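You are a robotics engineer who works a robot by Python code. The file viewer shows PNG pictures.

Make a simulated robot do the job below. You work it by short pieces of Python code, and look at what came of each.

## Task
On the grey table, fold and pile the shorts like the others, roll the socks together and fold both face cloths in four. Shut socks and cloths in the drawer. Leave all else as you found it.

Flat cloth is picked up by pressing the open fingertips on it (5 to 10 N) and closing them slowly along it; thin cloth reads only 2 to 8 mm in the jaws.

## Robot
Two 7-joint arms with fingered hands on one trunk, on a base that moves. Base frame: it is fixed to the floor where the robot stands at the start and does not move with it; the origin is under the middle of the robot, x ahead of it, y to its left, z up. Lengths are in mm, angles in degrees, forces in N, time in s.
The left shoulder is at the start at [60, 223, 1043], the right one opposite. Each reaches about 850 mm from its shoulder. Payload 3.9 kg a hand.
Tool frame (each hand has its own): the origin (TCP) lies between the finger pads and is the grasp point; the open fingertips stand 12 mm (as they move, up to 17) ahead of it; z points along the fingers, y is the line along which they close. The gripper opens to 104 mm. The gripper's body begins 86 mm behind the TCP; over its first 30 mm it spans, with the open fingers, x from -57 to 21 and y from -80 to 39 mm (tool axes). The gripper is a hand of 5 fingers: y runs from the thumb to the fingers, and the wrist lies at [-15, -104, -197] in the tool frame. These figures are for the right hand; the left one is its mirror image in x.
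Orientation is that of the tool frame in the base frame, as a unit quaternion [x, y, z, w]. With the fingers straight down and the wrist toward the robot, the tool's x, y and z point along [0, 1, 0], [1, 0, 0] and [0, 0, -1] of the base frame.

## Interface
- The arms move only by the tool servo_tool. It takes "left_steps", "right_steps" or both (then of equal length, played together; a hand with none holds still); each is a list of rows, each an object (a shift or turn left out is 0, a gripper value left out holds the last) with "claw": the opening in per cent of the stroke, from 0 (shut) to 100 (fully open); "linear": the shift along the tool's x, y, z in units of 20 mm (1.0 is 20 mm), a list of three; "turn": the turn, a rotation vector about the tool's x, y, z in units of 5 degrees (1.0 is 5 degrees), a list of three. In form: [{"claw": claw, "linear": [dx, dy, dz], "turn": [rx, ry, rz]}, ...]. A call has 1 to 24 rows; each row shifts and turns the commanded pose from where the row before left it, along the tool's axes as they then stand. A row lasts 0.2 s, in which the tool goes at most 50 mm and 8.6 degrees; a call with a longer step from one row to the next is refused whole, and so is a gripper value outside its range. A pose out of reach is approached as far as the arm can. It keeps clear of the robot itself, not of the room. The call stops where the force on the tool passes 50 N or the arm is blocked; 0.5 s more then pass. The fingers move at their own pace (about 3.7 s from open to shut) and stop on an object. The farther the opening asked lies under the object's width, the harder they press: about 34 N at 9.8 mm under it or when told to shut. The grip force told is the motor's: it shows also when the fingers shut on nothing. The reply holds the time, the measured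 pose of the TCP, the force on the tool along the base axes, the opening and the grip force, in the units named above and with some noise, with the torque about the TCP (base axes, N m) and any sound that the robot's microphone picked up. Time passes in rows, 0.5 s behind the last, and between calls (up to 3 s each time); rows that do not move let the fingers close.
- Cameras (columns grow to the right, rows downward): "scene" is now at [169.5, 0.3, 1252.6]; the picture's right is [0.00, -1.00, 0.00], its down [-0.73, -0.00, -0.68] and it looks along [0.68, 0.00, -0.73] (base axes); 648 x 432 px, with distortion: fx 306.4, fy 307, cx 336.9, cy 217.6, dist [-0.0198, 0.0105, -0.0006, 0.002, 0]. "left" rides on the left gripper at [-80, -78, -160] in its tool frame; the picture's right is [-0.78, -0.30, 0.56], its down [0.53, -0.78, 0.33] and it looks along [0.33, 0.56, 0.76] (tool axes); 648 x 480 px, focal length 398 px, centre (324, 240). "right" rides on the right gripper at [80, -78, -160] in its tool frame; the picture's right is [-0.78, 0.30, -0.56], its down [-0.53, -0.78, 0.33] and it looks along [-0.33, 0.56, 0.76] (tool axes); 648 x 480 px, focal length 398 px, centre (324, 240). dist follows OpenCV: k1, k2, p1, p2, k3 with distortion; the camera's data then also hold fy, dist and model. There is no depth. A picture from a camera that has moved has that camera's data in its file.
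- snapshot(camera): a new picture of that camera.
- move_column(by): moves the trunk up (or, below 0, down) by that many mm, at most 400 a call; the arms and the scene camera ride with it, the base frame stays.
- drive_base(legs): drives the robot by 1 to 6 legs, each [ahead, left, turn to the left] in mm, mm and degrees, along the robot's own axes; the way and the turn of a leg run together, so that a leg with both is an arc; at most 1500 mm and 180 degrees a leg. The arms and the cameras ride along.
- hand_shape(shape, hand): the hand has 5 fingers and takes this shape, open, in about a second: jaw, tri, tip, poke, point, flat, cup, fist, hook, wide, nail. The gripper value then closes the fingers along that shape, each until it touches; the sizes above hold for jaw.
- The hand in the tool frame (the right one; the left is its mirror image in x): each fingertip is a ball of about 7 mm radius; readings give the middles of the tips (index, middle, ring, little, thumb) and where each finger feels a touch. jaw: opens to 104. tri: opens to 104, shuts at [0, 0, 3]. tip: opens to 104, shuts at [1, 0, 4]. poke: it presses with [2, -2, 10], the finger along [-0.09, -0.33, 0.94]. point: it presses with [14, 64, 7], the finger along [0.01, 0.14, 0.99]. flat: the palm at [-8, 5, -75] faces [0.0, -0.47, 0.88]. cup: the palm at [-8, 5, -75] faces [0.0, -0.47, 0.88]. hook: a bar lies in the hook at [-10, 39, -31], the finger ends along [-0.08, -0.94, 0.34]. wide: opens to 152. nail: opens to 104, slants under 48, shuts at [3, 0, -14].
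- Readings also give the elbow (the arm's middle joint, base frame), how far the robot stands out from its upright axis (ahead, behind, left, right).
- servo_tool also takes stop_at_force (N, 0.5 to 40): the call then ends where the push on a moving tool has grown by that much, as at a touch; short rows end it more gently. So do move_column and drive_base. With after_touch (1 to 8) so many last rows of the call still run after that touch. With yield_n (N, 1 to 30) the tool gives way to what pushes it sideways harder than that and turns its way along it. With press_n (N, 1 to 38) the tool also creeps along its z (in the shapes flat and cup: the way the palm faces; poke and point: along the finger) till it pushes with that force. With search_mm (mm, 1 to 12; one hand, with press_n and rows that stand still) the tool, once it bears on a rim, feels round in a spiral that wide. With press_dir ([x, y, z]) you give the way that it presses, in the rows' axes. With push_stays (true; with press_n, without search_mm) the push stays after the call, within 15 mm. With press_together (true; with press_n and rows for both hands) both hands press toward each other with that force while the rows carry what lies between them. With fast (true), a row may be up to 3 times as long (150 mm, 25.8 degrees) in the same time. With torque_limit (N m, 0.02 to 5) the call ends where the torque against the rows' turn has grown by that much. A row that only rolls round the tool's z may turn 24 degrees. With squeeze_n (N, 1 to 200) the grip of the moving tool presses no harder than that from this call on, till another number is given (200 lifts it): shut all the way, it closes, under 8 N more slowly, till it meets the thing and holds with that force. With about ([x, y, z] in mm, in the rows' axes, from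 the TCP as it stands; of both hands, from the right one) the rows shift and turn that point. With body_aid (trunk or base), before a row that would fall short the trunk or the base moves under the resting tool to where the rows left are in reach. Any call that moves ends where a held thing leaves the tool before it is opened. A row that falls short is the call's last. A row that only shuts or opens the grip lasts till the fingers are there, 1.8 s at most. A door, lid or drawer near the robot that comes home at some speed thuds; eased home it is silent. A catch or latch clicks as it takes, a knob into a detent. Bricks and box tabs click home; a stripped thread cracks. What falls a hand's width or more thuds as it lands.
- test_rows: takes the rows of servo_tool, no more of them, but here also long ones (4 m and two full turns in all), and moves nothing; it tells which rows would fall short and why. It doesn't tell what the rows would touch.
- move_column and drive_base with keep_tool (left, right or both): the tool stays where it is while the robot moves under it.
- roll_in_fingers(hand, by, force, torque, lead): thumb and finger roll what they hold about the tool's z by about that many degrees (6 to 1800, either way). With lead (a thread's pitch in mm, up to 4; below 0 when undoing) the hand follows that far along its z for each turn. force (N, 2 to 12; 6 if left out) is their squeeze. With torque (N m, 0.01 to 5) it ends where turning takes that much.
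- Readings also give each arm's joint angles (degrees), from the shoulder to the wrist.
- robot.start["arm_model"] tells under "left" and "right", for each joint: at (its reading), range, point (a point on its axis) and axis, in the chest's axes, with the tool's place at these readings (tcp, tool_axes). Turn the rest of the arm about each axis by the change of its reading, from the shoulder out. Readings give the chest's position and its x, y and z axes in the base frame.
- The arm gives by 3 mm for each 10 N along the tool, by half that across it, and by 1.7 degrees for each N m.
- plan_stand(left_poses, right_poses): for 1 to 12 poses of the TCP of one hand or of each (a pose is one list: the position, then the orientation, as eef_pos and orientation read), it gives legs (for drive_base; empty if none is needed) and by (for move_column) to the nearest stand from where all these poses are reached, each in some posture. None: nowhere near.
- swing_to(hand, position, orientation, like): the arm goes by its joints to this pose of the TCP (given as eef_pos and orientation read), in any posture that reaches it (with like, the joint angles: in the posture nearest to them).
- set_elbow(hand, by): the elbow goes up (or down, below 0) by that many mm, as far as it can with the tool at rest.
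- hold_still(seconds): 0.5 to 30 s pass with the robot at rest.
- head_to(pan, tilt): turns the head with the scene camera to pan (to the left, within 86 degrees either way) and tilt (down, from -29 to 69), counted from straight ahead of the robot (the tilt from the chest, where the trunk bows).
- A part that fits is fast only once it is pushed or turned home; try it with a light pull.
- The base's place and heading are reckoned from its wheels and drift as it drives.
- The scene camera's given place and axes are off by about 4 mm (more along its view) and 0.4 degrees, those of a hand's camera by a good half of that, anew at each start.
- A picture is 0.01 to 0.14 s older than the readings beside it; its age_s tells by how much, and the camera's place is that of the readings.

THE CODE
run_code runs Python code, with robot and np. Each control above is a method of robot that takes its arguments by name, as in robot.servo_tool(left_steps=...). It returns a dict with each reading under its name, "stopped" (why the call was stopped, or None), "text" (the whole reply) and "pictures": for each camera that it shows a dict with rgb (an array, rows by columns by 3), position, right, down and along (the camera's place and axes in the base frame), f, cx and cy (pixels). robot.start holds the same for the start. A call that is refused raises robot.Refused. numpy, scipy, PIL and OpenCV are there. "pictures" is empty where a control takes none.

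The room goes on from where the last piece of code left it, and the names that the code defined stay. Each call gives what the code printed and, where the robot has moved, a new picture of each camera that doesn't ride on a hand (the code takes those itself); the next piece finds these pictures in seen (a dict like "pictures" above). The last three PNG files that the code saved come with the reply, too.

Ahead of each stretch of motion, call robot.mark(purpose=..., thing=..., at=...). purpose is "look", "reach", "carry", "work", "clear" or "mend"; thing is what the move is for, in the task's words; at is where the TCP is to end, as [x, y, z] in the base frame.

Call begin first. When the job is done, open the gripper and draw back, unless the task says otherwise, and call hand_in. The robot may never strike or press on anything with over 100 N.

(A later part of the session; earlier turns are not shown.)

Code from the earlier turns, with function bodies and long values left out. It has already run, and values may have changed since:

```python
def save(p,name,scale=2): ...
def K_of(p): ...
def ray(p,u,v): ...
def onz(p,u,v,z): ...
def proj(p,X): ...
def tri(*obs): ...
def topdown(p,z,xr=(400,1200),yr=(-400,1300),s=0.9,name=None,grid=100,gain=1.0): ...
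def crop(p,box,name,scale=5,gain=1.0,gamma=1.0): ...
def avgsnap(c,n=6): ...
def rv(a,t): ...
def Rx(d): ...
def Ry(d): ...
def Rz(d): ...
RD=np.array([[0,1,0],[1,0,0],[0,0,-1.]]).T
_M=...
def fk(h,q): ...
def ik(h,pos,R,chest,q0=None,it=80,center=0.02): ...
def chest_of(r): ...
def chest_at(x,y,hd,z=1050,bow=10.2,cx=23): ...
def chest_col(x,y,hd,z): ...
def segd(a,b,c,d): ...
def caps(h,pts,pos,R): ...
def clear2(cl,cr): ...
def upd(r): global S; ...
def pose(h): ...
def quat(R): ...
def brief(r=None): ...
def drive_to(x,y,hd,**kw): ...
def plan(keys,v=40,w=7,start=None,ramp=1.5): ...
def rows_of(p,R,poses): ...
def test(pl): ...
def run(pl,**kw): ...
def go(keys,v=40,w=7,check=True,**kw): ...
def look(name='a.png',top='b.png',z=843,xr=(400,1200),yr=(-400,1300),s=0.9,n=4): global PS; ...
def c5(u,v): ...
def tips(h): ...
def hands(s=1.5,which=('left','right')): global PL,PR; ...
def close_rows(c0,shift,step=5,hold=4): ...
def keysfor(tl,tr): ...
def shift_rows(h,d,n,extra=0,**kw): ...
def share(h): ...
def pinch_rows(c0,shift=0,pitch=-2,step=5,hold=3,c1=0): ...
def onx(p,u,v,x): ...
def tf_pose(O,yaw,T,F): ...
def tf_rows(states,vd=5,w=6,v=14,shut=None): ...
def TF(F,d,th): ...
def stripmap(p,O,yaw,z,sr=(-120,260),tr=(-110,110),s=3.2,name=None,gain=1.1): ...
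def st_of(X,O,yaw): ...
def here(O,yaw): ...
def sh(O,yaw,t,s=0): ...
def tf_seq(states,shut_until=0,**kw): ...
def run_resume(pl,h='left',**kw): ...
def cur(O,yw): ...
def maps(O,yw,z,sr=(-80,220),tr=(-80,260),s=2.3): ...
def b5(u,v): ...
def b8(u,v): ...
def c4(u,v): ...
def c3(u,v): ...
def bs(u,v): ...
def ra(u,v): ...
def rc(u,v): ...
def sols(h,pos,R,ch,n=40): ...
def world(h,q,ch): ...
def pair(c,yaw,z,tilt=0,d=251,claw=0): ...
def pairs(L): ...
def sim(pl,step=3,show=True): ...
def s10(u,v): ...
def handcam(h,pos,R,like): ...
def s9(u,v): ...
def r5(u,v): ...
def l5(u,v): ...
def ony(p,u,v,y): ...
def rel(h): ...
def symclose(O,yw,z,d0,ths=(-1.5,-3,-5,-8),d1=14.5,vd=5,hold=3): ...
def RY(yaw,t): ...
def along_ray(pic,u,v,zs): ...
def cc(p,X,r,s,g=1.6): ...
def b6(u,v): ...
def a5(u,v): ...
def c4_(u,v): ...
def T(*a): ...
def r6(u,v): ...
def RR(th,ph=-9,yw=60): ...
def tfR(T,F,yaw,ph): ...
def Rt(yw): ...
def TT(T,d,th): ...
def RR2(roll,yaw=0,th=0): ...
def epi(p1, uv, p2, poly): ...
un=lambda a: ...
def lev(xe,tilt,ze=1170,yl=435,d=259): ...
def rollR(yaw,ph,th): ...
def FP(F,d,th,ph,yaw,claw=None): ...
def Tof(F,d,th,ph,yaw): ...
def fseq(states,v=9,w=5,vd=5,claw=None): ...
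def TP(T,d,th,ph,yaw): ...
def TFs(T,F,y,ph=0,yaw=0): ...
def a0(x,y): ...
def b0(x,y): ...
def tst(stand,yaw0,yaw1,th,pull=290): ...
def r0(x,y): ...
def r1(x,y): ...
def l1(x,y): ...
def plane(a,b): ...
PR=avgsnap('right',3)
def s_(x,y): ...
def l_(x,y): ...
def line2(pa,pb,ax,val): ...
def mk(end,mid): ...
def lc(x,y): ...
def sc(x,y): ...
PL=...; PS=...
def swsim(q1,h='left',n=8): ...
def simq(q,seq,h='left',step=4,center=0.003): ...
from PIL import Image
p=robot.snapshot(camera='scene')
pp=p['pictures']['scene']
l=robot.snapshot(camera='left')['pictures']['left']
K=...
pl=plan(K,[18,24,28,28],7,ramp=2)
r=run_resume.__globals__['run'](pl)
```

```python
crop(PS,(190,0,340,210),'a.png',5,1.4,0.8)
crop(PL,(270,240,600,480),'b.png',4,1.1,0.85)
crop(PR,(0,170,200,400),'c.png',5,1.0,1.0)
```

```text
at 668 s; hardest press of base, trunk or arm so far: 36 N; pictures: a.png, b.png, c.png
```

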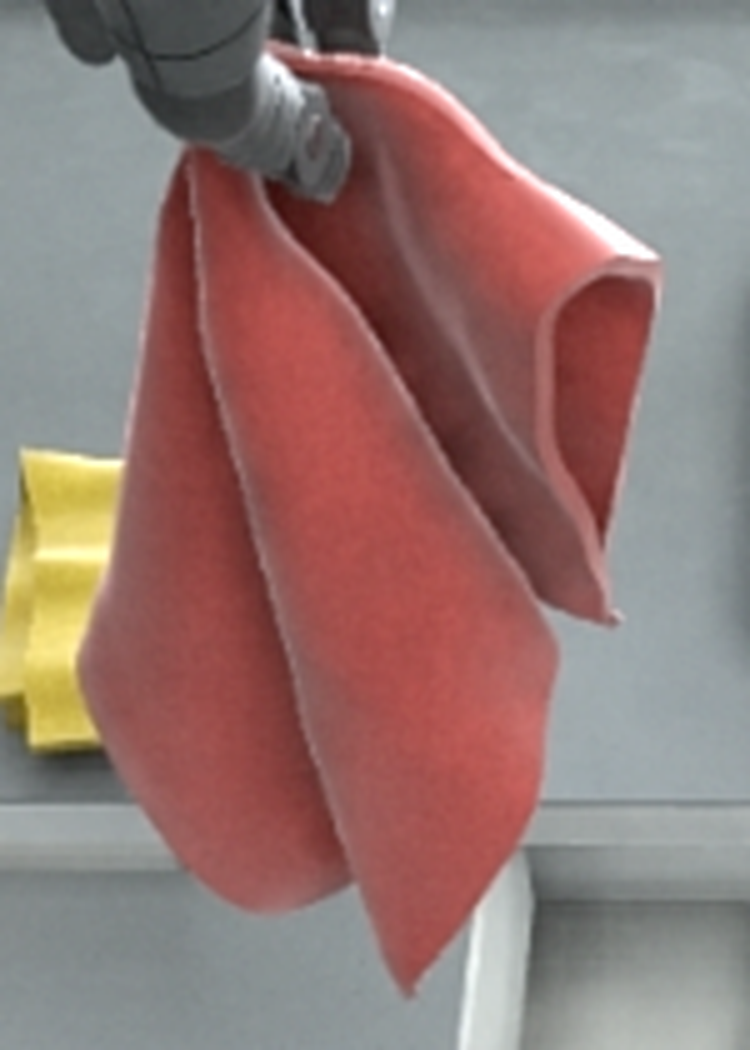

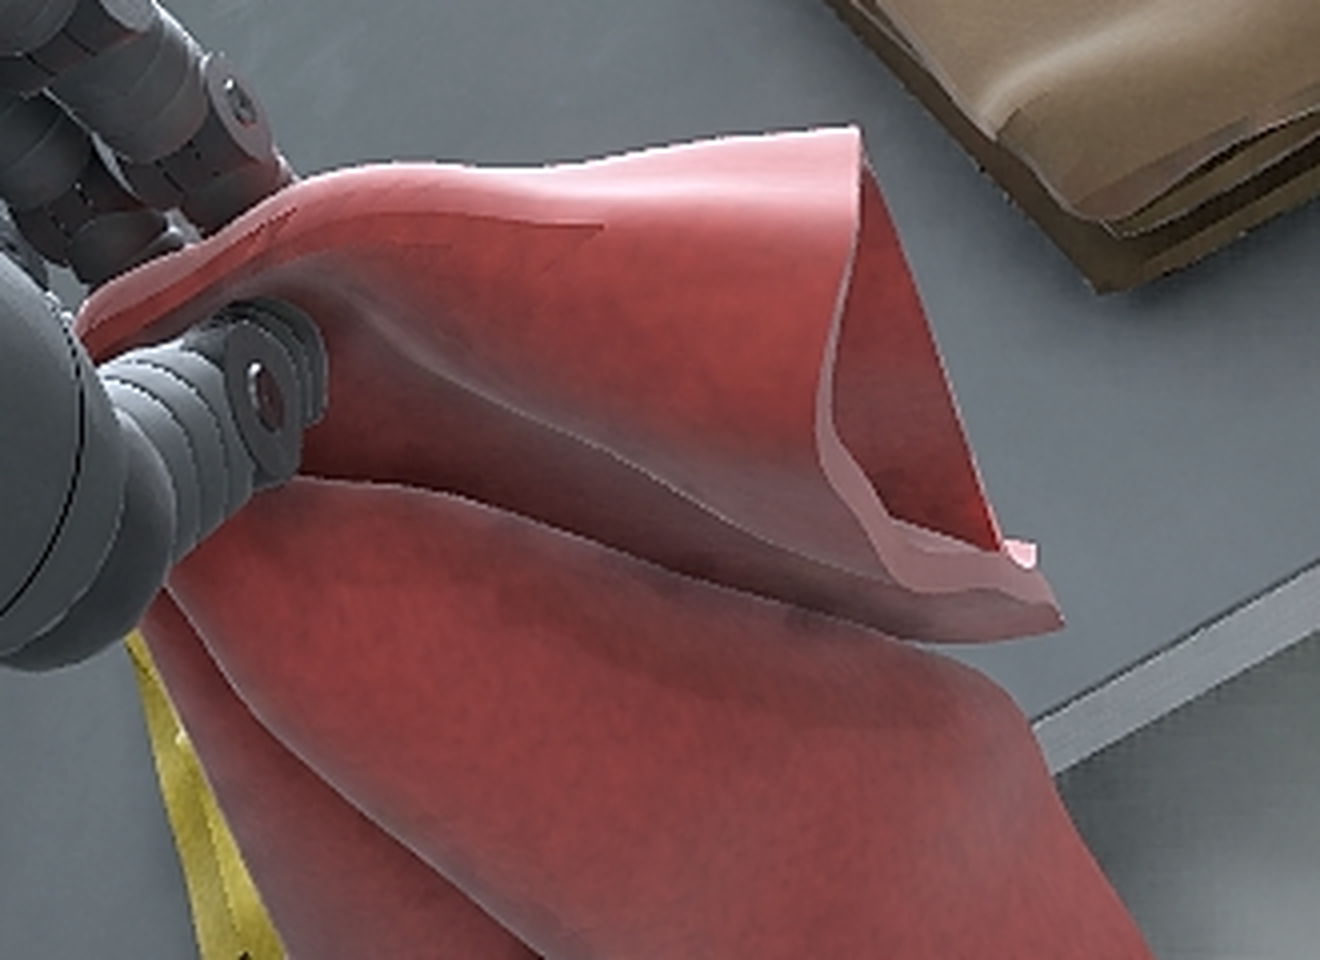

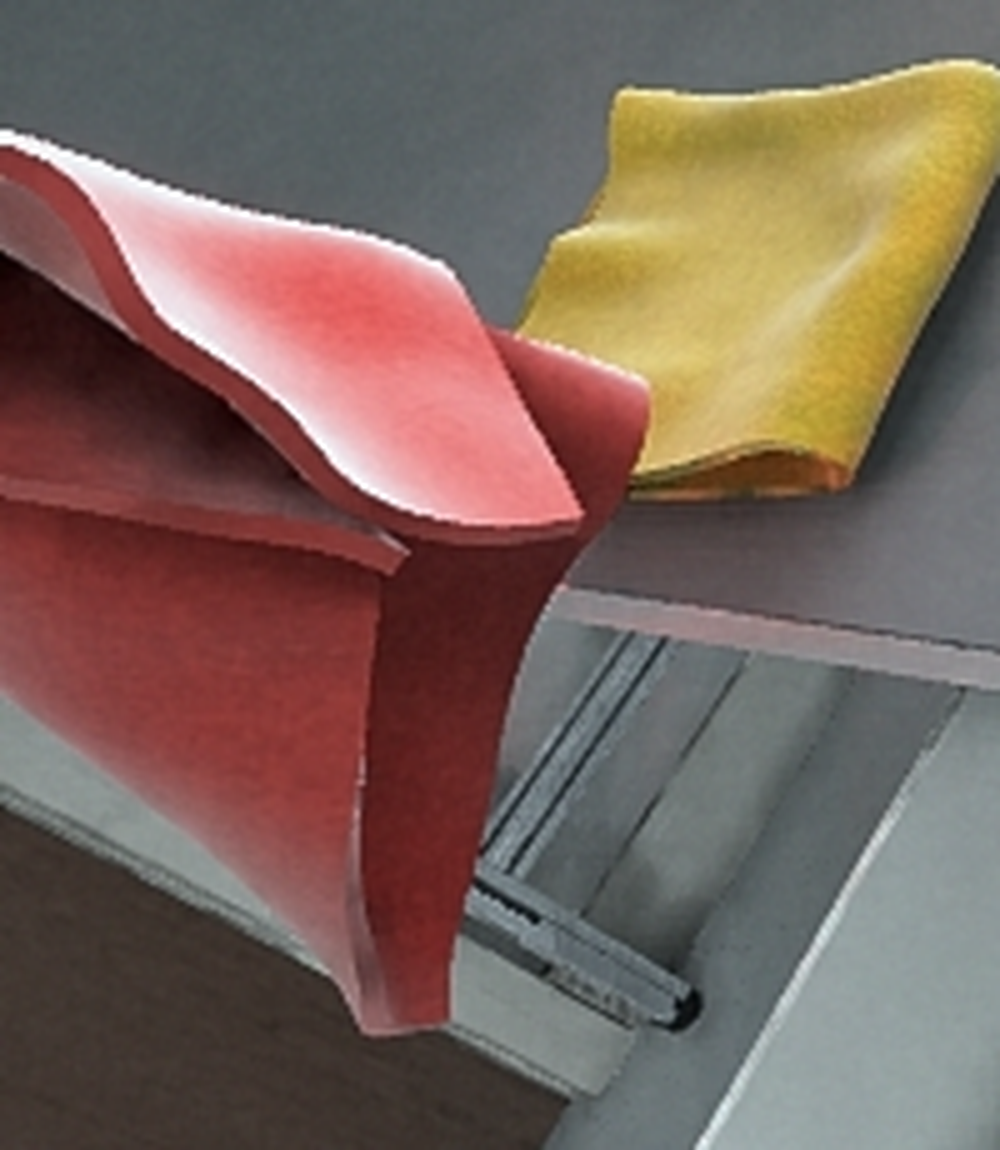

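```python
def cS(u,v): return (PS,190+u/5,v/5)
def cL(u,v): return (PL,270+u/4,240+v/4)
def cR(u,v): return (PR,u/5,170+v/5)
print('A',tri(cS(612,622),cL(1062,625),cR(395,565)))
print('B',tri(cS(620,610),cL(1035,552),cR(580,525)))
print('M',tri(cS(655,265),cL(860,135)))
print('near mid',tri(cS(545,440),cL(825,455)))
print('C low',tri(cS(408,992),cR(405,1035)))
print('lobe',tri(cS(555,660),cL(1010,695)))
print(tips('left'))
```

```text
A (array([ 390.9,  126.6, 1002.4]), [1.7, 2.4, 1.2])
B (array([415.5, 125.1, 981.9]), [2.8, 2.0, 1.3])
M (array([ 391.9,  109.1, 1101. ]), [0.1, 0.1])
near mid (array([ 390.8,  137.2, 1058.9]), [0.1, 0.1])
C low (array([340.4, 193. , 901.3]), [0.5, 0.5])
lobe (array([391.9, 141.6, 988.7]), [0.2, 0.2])
[[ 409.1  169.1 1131.3]
 [ 411.4  185.8 1130.8]
 [ 408.3  202.2 1132. ]
 [ 406.1  217.4 1144.1]
 [ 394.6  176.7 1127.3]]
at 668 s; hardest press of base, trunk or arm so far: 36 N; pictures: none, as the robot has not moved
```

```python
nS=[(655,265),(600,268),(560,295),(545,330),(542,400),(548,450),(575,500),(600,560),(615,620)]
nL=[(860,135),(858,200),(845,280),(828,350),(822,420),(835,480),(870,530),(900,570),(940,575),(1020,580),(1060,622)]
fS=[(657,270),(645,350),(625,450),(605,550),(620,610)]
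fL=[(862,150),(900,250),(950,400),(1000,545),(1035,552)]
def trace(Ls,Ss):
    poly=[cS(*a)[1:] for a in Ss];o=[epi(PL,cL(*a)[1:],PS,poly) for a in Ls];return o
for L_,S_ in ((nL,nS),(fL,fS)):
    o=trace(L_,S_)
    for a in o: print(a, proj(PR,a[0]).round()[0])
    X=np.array([a[0] for a in o]);print('len',np.linalg.norm(np.diff(X,axis=0),axis=1).sum())
print(PL['position'],PS['position'],PR['position'])
```

```text
(array([ 391.8,  109.1, 1101. ]), np.float64(0.01)) [-22. 199.]
(array([ 374.5,  114.1, 1110.8]), np.float64(0.02)) [-65. 209.]
(array([ 360.7,  119.9, 1117.5]), np.float64(0.01)) [-102.  219.]
(array([593. , 145. , 836.4]), np.float64(0.0)) [250. 228.]
(array([ 357.7,  130.2, 1106.4]), np.float64(0.0)) [-94. 235.]
(array([ 366.7,  134.7, 1085.8]), np.float64(1.14)) [-51. 244.]
(array([ 352.7,  133.4, 1095.3]), np.float64(1.69)) [-84. 253.]
(array([ 343.1,  132.2, 1101.8]), np.float64(1.95)) [-109.  259.]
(array([ 333.7,  128.5, 1112.4]), np.float64(0.01)) [-143.  262.]
(array([ 366.7,  126.6, 1052.9]), np.float64(0.01)) [  2. 274.]
(array([ 354.3,  125.2, 1062.8]), np.float64(0.01)) [-25. 281.]
len 911.0654130819906
(array([ 398.5,  109.7, 1092.2]), np.float64(0.0)) [ -2. 201.]
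(array([ 399.7,  113.4, 1072.8]), np.float64(0.0)) [ 22. 220.]
(array([ 400.4,  120.6, 1042. ]), np.float64(0.0)) [ 52. 246.]
(array([ 386.6,  127.3, 1029.8]), np.float64(2.07)) [ 47. 270.]
(array([ 379.8,  123.9, 1035.1]), np.float64(0.0)) [ 38. 273.]
len 80.29215706301123
[ 249.7  116.2 1241.8] [  67.4   92.9 1289.5] [ 298.6 -194.4 1193.3]
at 668 s; hardest press of base, trunk or arm so far: 36 N; pictures: none, as the robot has not moved
```

```python
fR=[(0,160),(60,180),(105,240),(150,320),(230,375),(290,425),(350,495),(430,530),(510,535),(580,525)]
nR=[(0,490),(100,500),(200,515),(300,535),(395,565)]
for R_,L_,S_ in ((nR,nL,nS),(fR,fL,fS)):
    for a in R_:
        print(a,epi(PR,cR(*a)[1:],PL,[cL(*b)[1:] for b in L_]),epi(PR,cR(*a)[1:],PS,[cS(*b)[1:] for b in S_]))
    print()
print(proj(PR,[392,109,1101]))
```

```text
(0, 490) (array([ 370.8,  132.7, 1053.7]), np.float64(0.07)) (array([ 369.8,  128.4, 1055.6]), np.float64(0.06))
(100, 500) (array([ 376.8,  132.2, 1042.7]), np.float64(0.05)) (array([ 375.6,  127.4, 1044.9]), np.float64(0.0))
(200, 515) (array([ 382.4,  130.5, 1030.8]), np.float64(0.08)) (array([ 381.3,  126. , 1033.1]), np.float64(0.05))
(300, 535) (array([ 387.8,  128.6, 1017.7]), np.float64(0.12)) (array([ 387. ,  125.3, 1019.4]), np.float64(0.03))
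(395, 565) (array([ 392.6,  128.6, 1001.8]), np.float64(0.13)) (array([ 391.3,  124.2, 1004.4]), np.float64(0.0))

(0, 160) (array([ 399. ,  109.8, 1091.1]), np.float64(0.13)) (array([ 399. ,  109.8, 1091.1]), np.float64(0.0))
(60, 180) (array([ 401.9,  110.4, 1084.2]), np.float64(0.1)) (array([ 402.1,  111.1, 1084. ]), np.float64(0.07))
(105, 240) (array([ 400.2,  113.1, 1074.1]), np.float64(0.01)) (array([ 400.2,  113.1, 1074.1]), np.float64(0.02))
(150, 320) (array([ 396.6,  117.2, 1060.9]), np.float64(0.08)) (array([ 396.4,  116.5, 1061.2]), np.float64(0.04))
(230, 375) (array([ 398.2,  120.3, 1046. ]), np.float64(0.08)) (array([ 398.1,  119.9, 1046.2]), np.float64(0.0))
(290, 425) (array([ 398.6,  123.3, 1032.7]), np.float64(0.03)) (array([ 398.5,  122.9, 1032.9]), np.float64(0.03))
(350, 495) (array([ 396.9,  127.7, 1015.8]), np.float64(0.01)) (array([ 396.1,  124.9, 1017.3]), np.float64(0.05))
(430, 530) (array([ 399.3,  125.1, 1002.7]), np.float64(1.55)) (array([ 398.8,  123.7, 1003.5]), np.float64(0.04))
(510, 535) (array([406.8, 125.8, 989.9]), np.float64(2.18)) (array([406.1, 123.5, 991.4]), np.float64(1.43))
(580, 525) (array([416.2, 127.2, 979. ]), np.float64(0.09)) (array([415.1, 124. , 981.1]), np.float64(2.71))

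[[-21.68592072 199.13495726]]
at 668 s; hardest press of base, trunk or arm so far: 36 N; pictures: none, as the robot has not moved
```

```python
Rp=Ry(25)@Rx(90)@RD
print(Rp.round(2))
K={'right':[((385,20,1052),Ry(15)@Rx(80)@RD,80),((390,146,1056),Rp,80),((380,80,1090),Ry(10)@Rz(20)@Rx(50)@RD,0),((330,-20,1090),RY(70,0),0),((310,-50,1010),RY(90,0),0),((310,-195,850),RY(90,0),0),((310,-130,820),RY(90,20),0),((310,-70,745),RY(90,42),0)]}
pl=plan(K,30,7)
sim(pl,3)
```

```text
[[ 0.42  0.91 -0.  ]
 [ 0.    0.    1.  ]
 [ 0.91 -0.42 -0.  ]]
0 r e0 q[63, 83, -46, 126, 103, -38, 58] elb[38, -453, 1075] wr[274, -273, 1134] gap 202
3 r e0 q[64, 69, -50, 128, 86, -34, 91] elb[101, -432, 1035] wr[287, -204, 1110] gap 116
6 r e0 q[63, 52, -51, 130, 60, -40, 122] elb[172, -378, 987] wr[290, -120, 1094] gap 37
9 r e0 q[62, 36, -51, 127, 51, -49, 131] elb[219, -309, 949] wr[296, -55, 1094] gap -9
12 r e0 q[75, 41, -53, 120, 78, -51, 100] elb[229, -334, 1011] wr[330, -83, 1148] gap -10
15 r e0 q[84, 42, -52, 112, 95, -63, 74] elb[235, -338, 1050] wr[354, -105, 1203] gap 11
18 r e0 q[87, 42, -52, 108, 101, -72, 52] elb[238, -337, 1066] wr[363, -115, 1232] gap 38
21 r e0 q[91, 42, -51, 108, 104, -79, 33] elb[238, -339, 1082] wr[355, -120, 1256] gap 66
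24 r e0 q[95, 44, -52, 110, 106, -84, 16] elb[233, -346, 1099] wr[334, -121, 1276] gap 95
27 r e0 q[96, 47, -52, 114, 109, -87, -1] elb[219, -360, 1106] wr[311, -130, 1281] gap 110
30 r e0 q[84, 55, -53, 119, 113, -83, -24] elb[185, -389, 1061] wr[325, -159, 1200] gap 154
33 r e0 q[73, 67, -54, 119, 112, -78, -40] elb[121, -425, 1046] wr[325, -219, 1134] gap 227
36 r e0 q[63, 76, -55, 115, 114, -74, -57] elb[69, -444, 1050] wr[325, -284, 1074] gap 299
39 r e0 q[64, 67, -61, 120, 95, -77, -42] elb[111, -425, 1025] wr[325, -211, 1047] gap 293
42 r e0 q[70, 45, -77, 118, 72, -91, -19] elb[208, -347, 988] wr[325, -68, 1001] gap 186
44 r e0 q[71, 36, -85, 113, 66, -93, -13] elb[237, -305, 977] wr[325, -16, 961] gap 166
at 668 s; hardest press of base, trunk or arm so far: 36 N; pictures: none, as the robot has not moved
```

```python
print(_M['right']['rng'])
for ro in (70,78,85,90):
  for yw in (0,-15):
    Rp=Rz(yw)@Ry(25)@Rx(ro)@RD
    pl=plan({'right':[((385,20,1052),Rz(yw)@Ry(15)@Rx(ro-8)@RD,80),((390,146,1056),Rp,80)]},30,7)
    print(ro,yw,test(pl)); sim(pl,100)
```

```text
[[ -66.  170.]
 [ -23.  147.]
 [-147.  147.]
 [   2.  144.]
 [-164.  164.]
 [-115.  115.]
 [-172.  172.]]
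70 0 every row is in reach
0 r e0 q[64, 82, -46, 126, 102, -40, 59] elb[41, -453, 1074] wr[274, -271, 1138] gap 202
9 r e0 q[77, 35, -57, 121, 68, -60, 120] elb[250, -307, 1014] wr[318, -44, 1149] gap -8
70 -15 every row is in reach
0 r e0 q[64, 83, -46, 126, 100, -40, 61] elb[39, -453, 1075] wr[271, -269, 1138] gap 202
9 r e0 q[75, 30, -55, 128, 49, -75, 141] elb[260, -281, 996] wr[271, -19, 1148] gap -8
78 0 every row is in reach
0 r e0 q[63, 82, -46, 126, 102, -39, 59] elb[39, -453, 1074] wr[274, -272, 1136] gap 202
9 r e0 q[71, 36, -55, 124, 60, -55, 127] elb[237, -312, 988] wr[306, -50, 1124] gap -8
78 -15 every row is in reach
0 r e0 q[63, 83, -46, 126, 101, -39, 61] elb[37, -453, 1075] wr[270, -270, 1136] gap 202
9 r e0 q[66, 28, -51, 132, 38, -74, 144] elb[246, -273, 955] wr[259, -22, 1124] gap -8
85 0 every row is in reach
0 r e0 q[63, 83, -46, 126, 103, -39, 59] elb[38, -453, 1074] wr[274, -272, 1135] gap 202
9 r e0 q[65, 36, -52, 126, 52, -52, 132] elb[225, -309, 960] wr[296, -52, 1102] gap -8
85 -15 every row is in reach
0 r e0 q[63, 83, -46, 126, 101, -38, 60] elb[35, -454, 1076] wr[270, -272, 1134] gap 204
10 r e0 q[57, 25, -47, 134, 29, -73, 144] elb[228, -257, 913] wr[248, -21, 1102] gap -8
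90 0 every row is in reach
0 r e0 q[63, 83, -46, 126, 103, -38, 58] elb[37, -453, 1075] wr[274, -273, 1134] gap 202
9 r e0 q[59, 34, -49, 128, 46, -51, 135] elb[215, -303, 935] wr[289, -51, 1087] gap -8
90 -15 every row is in reach
0 r e0 q[63, 84, -46, 126, 102, -37, 59] elb[34, -454, 1077] wr[270, -273, 1133] gap 205
10 r e0 q[51, 22, -45, 135, 23, -72, 144] elb[212, -242, 885] wr[241, -18, 1087] gap -8
at 668 s; hardest press of base, trunk or arm so far: 36 N; pictures: scene
```

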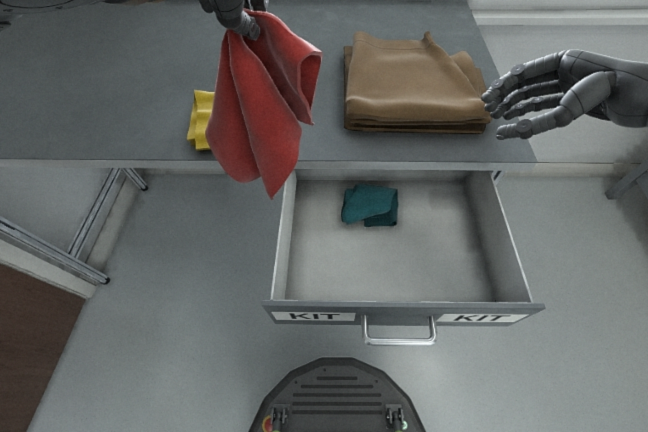

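```python
robot.mark(purpose='mend',thing='red face cloth (doubled end)',at=[388,146,1056])
Rp=Ry(25)@Rx(86)@RD
pl=plan({'right':[((382,-10,1048),Ry(14)@Rx(72)@RD,85),((386,72,1052),Rp,85)]},28,7,ramp=2)
r=run(pl); brief(r)
look('a.png',None); hands(); print(tips('right'))
crop(PS,(190,0,420,210),'b.png',4,1.4,0.8)
```

```text
t 669.9 stopped: None base [-53.3, 92.3, -0.2] chest [-50.6, 94.4, 1098.6]
  left [399.1, 177.0, 1130.4] F [-1.2, -0.2, 0.5] open 6.5 grip 14.3 q [105, 36, -60, 129, 54, -103, 72] elb [262.0, 492.0, 1145.0]
  right [387.1, 72.7, 1053.0] F [0.1, -0.5, 0.3] open 86.8 grip 0.1 q [67, 54, -55, 130, 64, -38, 128] elb [169.0, -386.0, 1005.0]
   right joints allow a turn about the tool's z of : [130.0, -360.0]
   hardest press of base, trunk or arm so far : 36 N
   stops so far : 1
[[ 435.1   76.9 1036.7]
 [ 428.2   75.5 1020.8]
 [ 422.1   71.  1005.1]
 [ 412.8   55.1  995.6]
 [ 340.1   76.  1074.3]]
at 670 s; hardest press of base, trunk or arm so far: 36 N; pictures: scene, a.png, c.png, b.png
```

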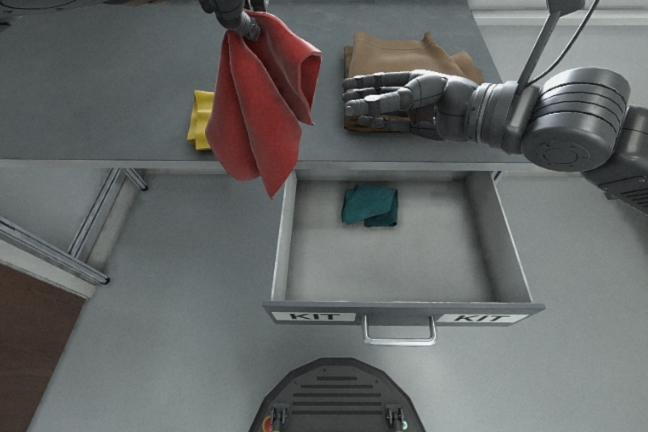

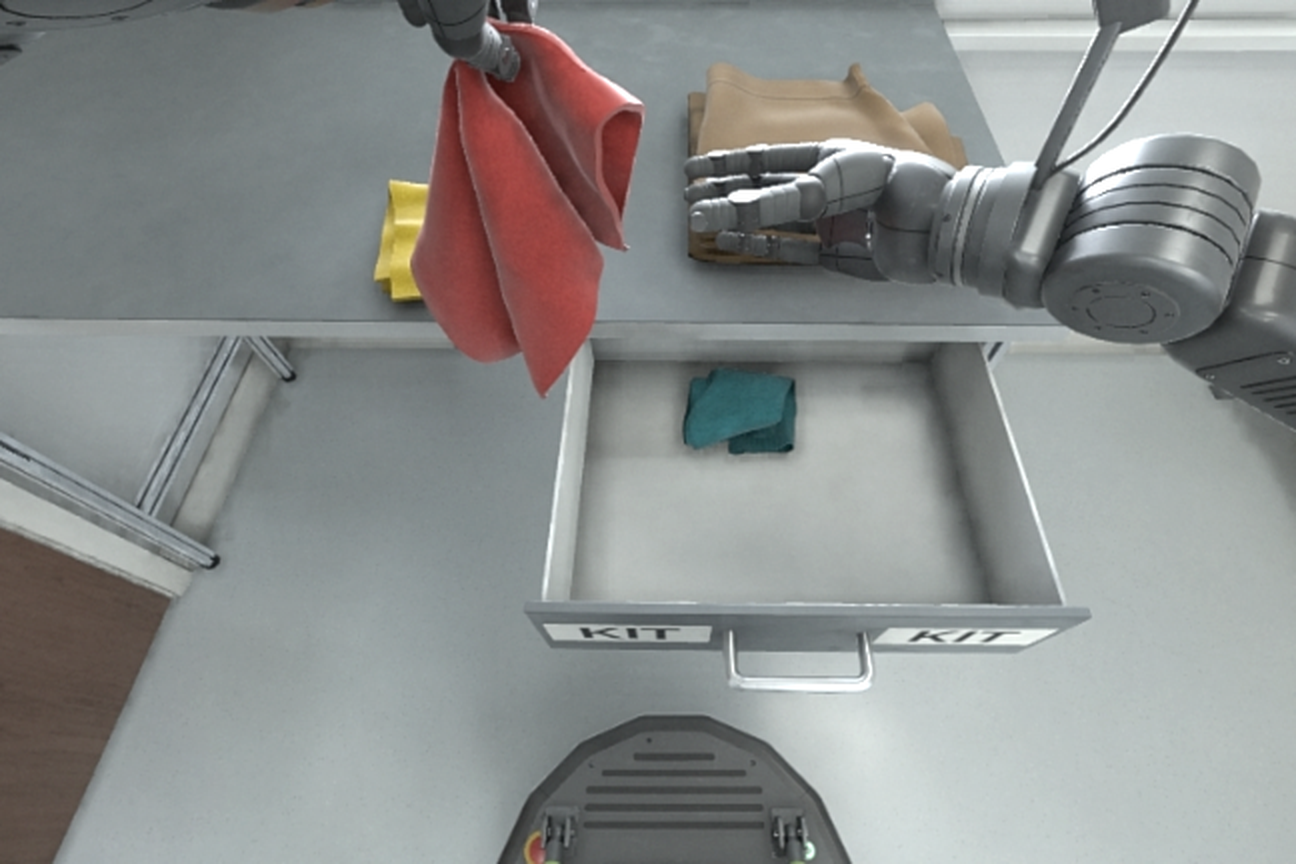

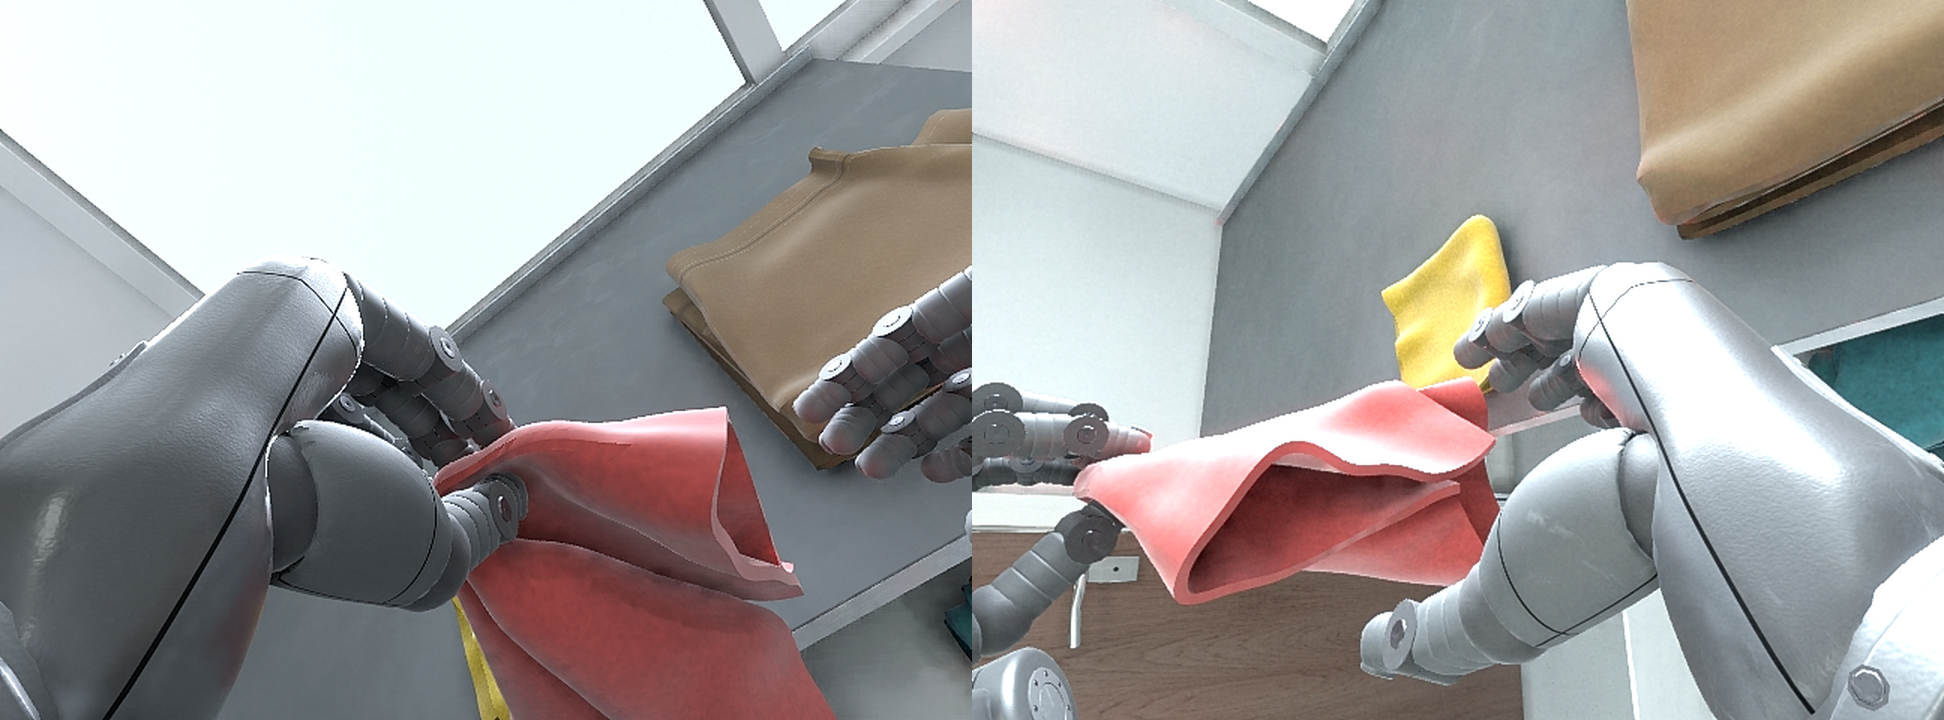

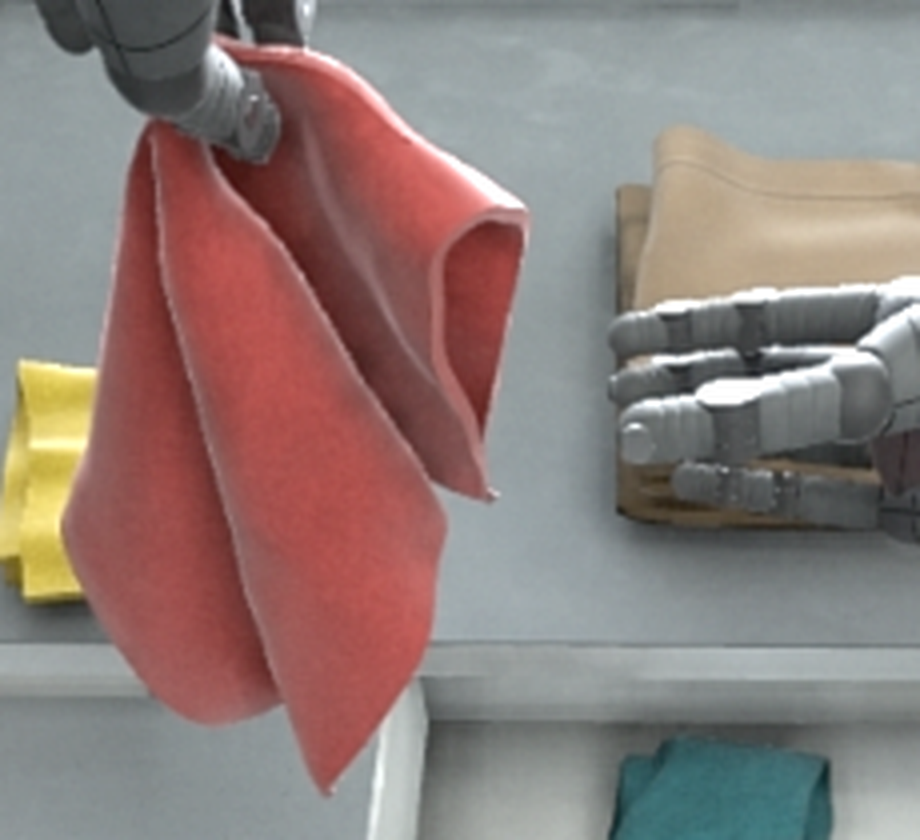

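```python
crop(PR,(60,230,380,430),'a.png',5,1.0,1.0)
def cR2(u,v): return (PR,(u-972)/1.5,v/1.5)
near=[(1458,488),(1400,515),(1360,535),(1320,555),(1285,574),(1250,588),(1215,596),(1192,597),(1182,582),(1195,552),(1215,520),(1240,487),(1265,457)]
far=[(1265,457),(1300,447),(1345,468),(1390,470),(1440,475),(1480,460),(1495,440)]
XS=[]
for R_,L_,S_ in ((near,nL,nS),(far,fL,fS)):
    X=[]
    for a in R_:
        e1=epi(PR,cR2(*a)[1:],PL,[cL(*b)[1:] for b in L_]);e2=epi(PR,cR2(*a)[1:],PS,[cS(*b)[1:] for b in S_]);print(a,e1,e2);X.append((e1[0]+e2[0])/2)
    X=np.array(X);XS.append(X);print(np.r_[0,np.cumsum(np.linalg.norm(np.diff(X,axis=0),axis=1))].round())
```

```text
(1458, 488) (array([ 391.8,  129.1, 1005.3]), np.float64(0.09)) (array([ 391.1,  125.2, 1008.4]), np.float64(0.01))
(1400, 515) (array([ 379.7,  130.4, 1034.8]), np.float64(0.04)) (array([ 379.3,  127. , 1037. ]), np.float64(0.07))
(1360, 535) (array([ 372. ,  133. , 1051.6]), np.float64(0.02)) (array([ 371.7,  128.9, 1053.9]), np.float64(0.04))
(1320, 555) (array([ 365. ,  135.2, 1067.1]), np.float64(0.01)) (array([ 364.8,  131.4, 1068.9]), np.float64(0.02))
(1285, 574) (array([ 358.8,  135.3, 1080.3]), np.float64(0.06)) (array([ 358.7,  133.1, 1081.2]), np.float64(0.09))
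(1250, 588) (array([ 354.7,  134.1, 1092.9]), np.float64(0.09)) (array([ 354.7,  132.5, 1093.5]), np.float64(0.03))
(1215, 596) (array([ 352.8,  132.9, 1104.6]), np.float64(0.03)) (array([ 352.8,  130.9, 1105.2]), np.float64(0.02))
(1192, 597) (array([ 352.9,  130. , 1112.5]), np.float64(0.05)) (array([ 352.9,  129.3, 1112.7]), np.float64(0.03))
(1182, 582) (array([ 357.4,  123.3, 1117.7]), np.float64(0.05)) (array([ 357.4,  124.2, 1117.5]), np.float64(0.03))
(1195, 552) (array([ 365.7,  117.5, 1116.3]), np.float64(0.17)) (array([ 365.7,  117.5, 1116.3]), np.float64(0.01))
(1215, 520) (array([ 374.8,  113.5, 1112.5]), np.float64(0.03)) (array([ 375.4,  120.1, 1110.6]), np.float64(0.01))
(1240, 487) (array([ 384.7,  110.9, 1106.6]), np.float64(0.16)) (array([ 385.4,  115.6, 1105. ]), np.float64(0.0))
(1265, 457) (array([ 394.5,  109.6, 1099.7]), np.float64(2.13)) (array([ 398.6,  129.3, 1092.5]), np.float64(0.02))
[  0.  31.  50.  67.  81.  94. 106. 114. 123. 134. 144. 156. 173.]
(1265, 457) (array([ 394.7,  110.4, 1099.4]), np.float64(5.27)) (array([ 394.5,  109.6, 1099.7]), np.float64(0.7))
(1300, 447) (array([ 399.2,  110.9, 1087.3]), np.float64(0.2)) (array([ 399.3,  111.3, 1087.1]), np.float64(0.01))
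(1345, 468) (array([ 394.3,  116.8, 1067. ]), np.float64(0.05)) (array([ 394.2,  116. , 1067.5]), np.float64(0.01))
(1390, 470) (array([ 395.9,  121.6, 1044.8]), np.float64(0.06)) (array([ 395.7,  121. , 1045.2]), np.float64(0.01))
(1440, 475) (array([ 396.7,  128.2, 1015.6]), np.float64(0.09)) (array([ 396.2,  125.5, 1017.6]), np.float64(0.02))
(1480, 460) (array([404.4, 125.6, 994.7]), np.float64(1.57)) (array([404. , 124.2, 995.9]), np.float64(0.24))
(1495, 440) (array([415.3, 128.4, 982.3]), np.float64(0.08)) (array([414.2, 124.5, 985.7]), np.float64(1.04))
[  0.  13.  34.  57.  86. 109. 125.]
at 670 s; hardest press of base, trunk or arm so far: 36 N; pictures: a.png
```

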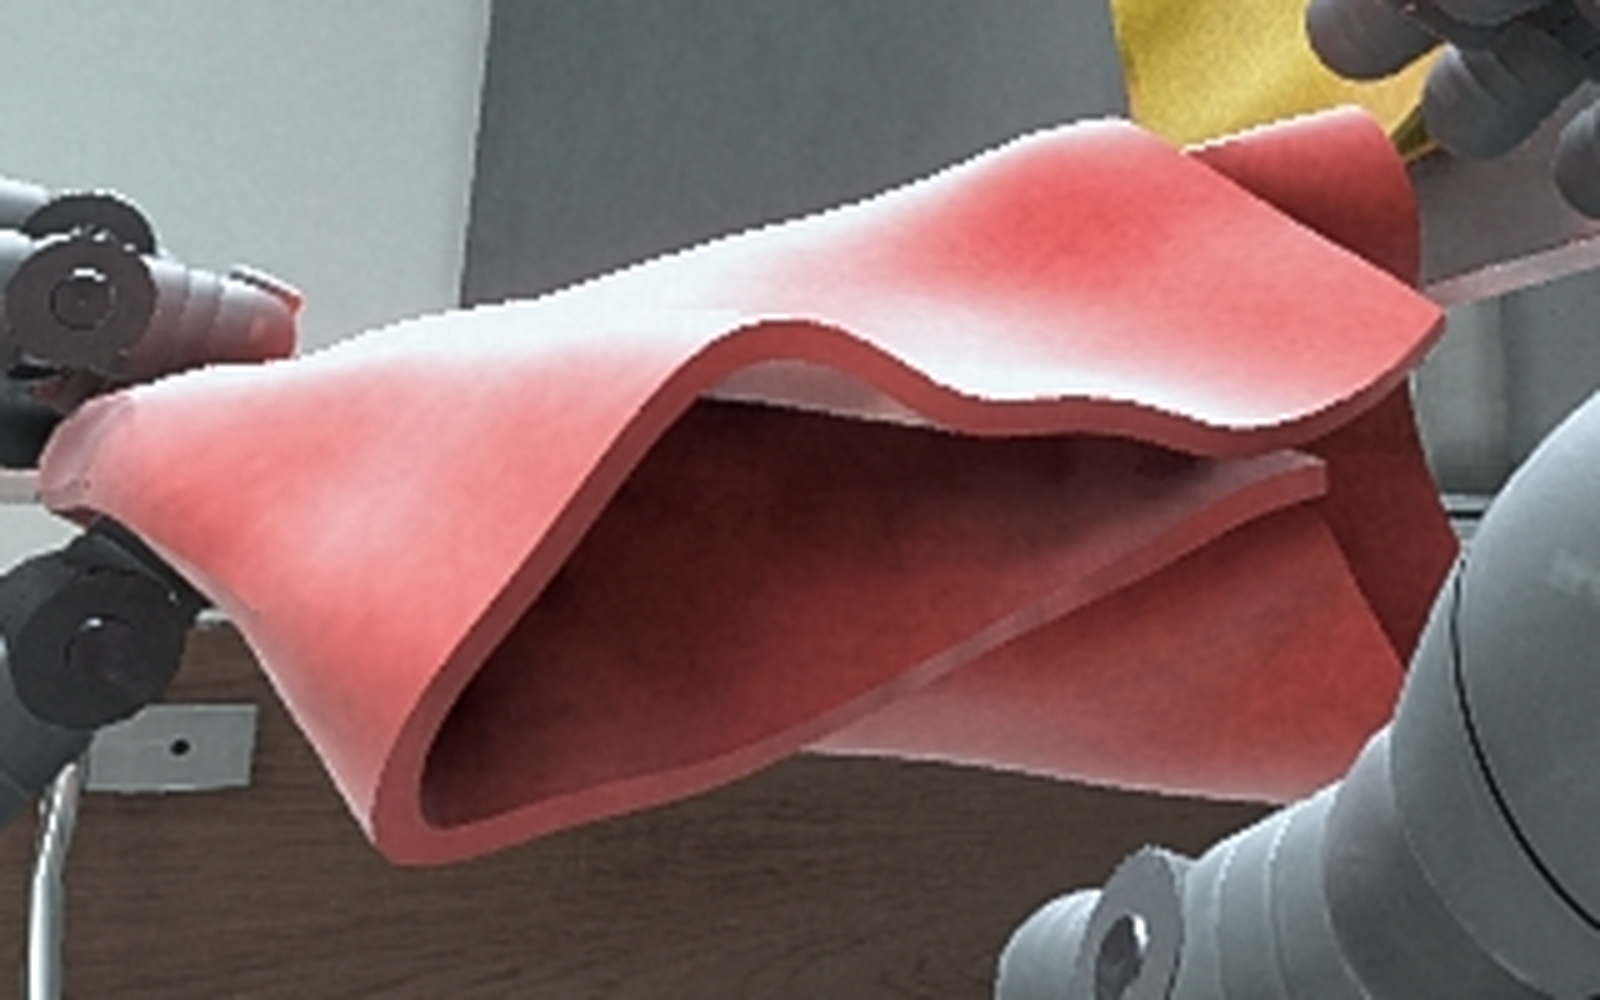

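```python
Rp=Rz(-10)@Ry(25)@Rx(86)@RD
Pp=np.array([385,144,1063.])
K={'right':[(Pp-Rp[:,2]*32,Rp,80),(Pp,Rp,72)]}
pl=plan(K,14,4,ramp=2)
print(test(pl)); sim(pl,2)
tp=np.array([[6,44,3],[-11,44,4],[-28,45,0],[-43,43,-19],[0,-45,2]])
print((tp@Rp.T+Pp).round())
```

```text
every row is in reach
0 r e0 q[66, 53, -54, 130, 62, -40, 129] elb[171, -383, 1000] wr[288, -121, 1098] gap 38
2 r e0 q[64, 46, -51, 134, 49, -51, 141] elb[192, -357, 979] wr[267, -92, 1106] gap 18
4 r e0 q[62, 37, -49, 136, 39, -62, 146] elb[215, -316, 952] wr[253, -59, 1108] gap -1
6 r e0 q[60, 30, -48, 134, 36, -66, 144] elb[226, -283, 932] wr[256, -37, 1107] gap -12
7 r e0 q[59, 29, -46, 133, 36, -67, 142] elb[226, -275, 924] wr[257, -34, 1106] gap -13
[[ 427.  140. 1050.]
 [ 420.  141. 1034.]
 [ 413.  137. 1019.]
 [ 402.  119. 1007.]
 [ 345.  153. 1082.]]
at 670 s; hardest press of base, trunk or arm so far: 36 N; pictures: scene
```

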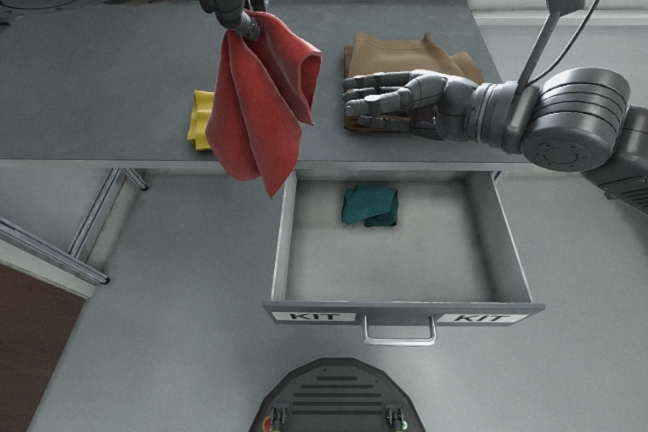

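```python
K={'right':[(Pp-Rp[:,2]*32,Rp,82),(Pp,Rp,82)]}
pl=plan(K,14,4,ramp=2)
pl['right']+= [(Pp,Rp,c) for c in (76,70,64,58,52,46,40,34,28,22,16,10,4,0,0,0)]
r=run(pl,squeeze_n=18); brief(r)
look(None,None); hands(); crop(PS,(190,0,420,210),'b.png',4,1.4,0.8)
```

```text
t 677.7 stopped: None base [-53.3, 92.3, -0.2] chest [-50.1, 94.9, 1097.8]
  left [399.2, 177.5, 1130.3] F [-1.0, -0.1, 0.5] open 6.5 grip 14.0 q [105, 36, -60, 129, 54, -103, 72] elb [262.0, 492.0, 1145.0]
  right [384.4, 143.5, 1061.8] F [0.0, -0.3, 0.1] open 13.0 grip 18.2 q [68, 36, -57, 134, 36, -61, 152] elb [234.0, -306.0, 972.0]
   left_mean force : [-1.07, -0.09, 0.49]
   right_mean force : [-0.17, -0.32, 0.11]
   right joints allow a turn about the tool's z of : [60.0, -360.0]
   hardest press of base, trunk or arm so far : 36 N
   stops so far : 1
at 678 s; hardest press of base, trunk or arm so far: 36 N; pictures: scene, c.png, b.png
```

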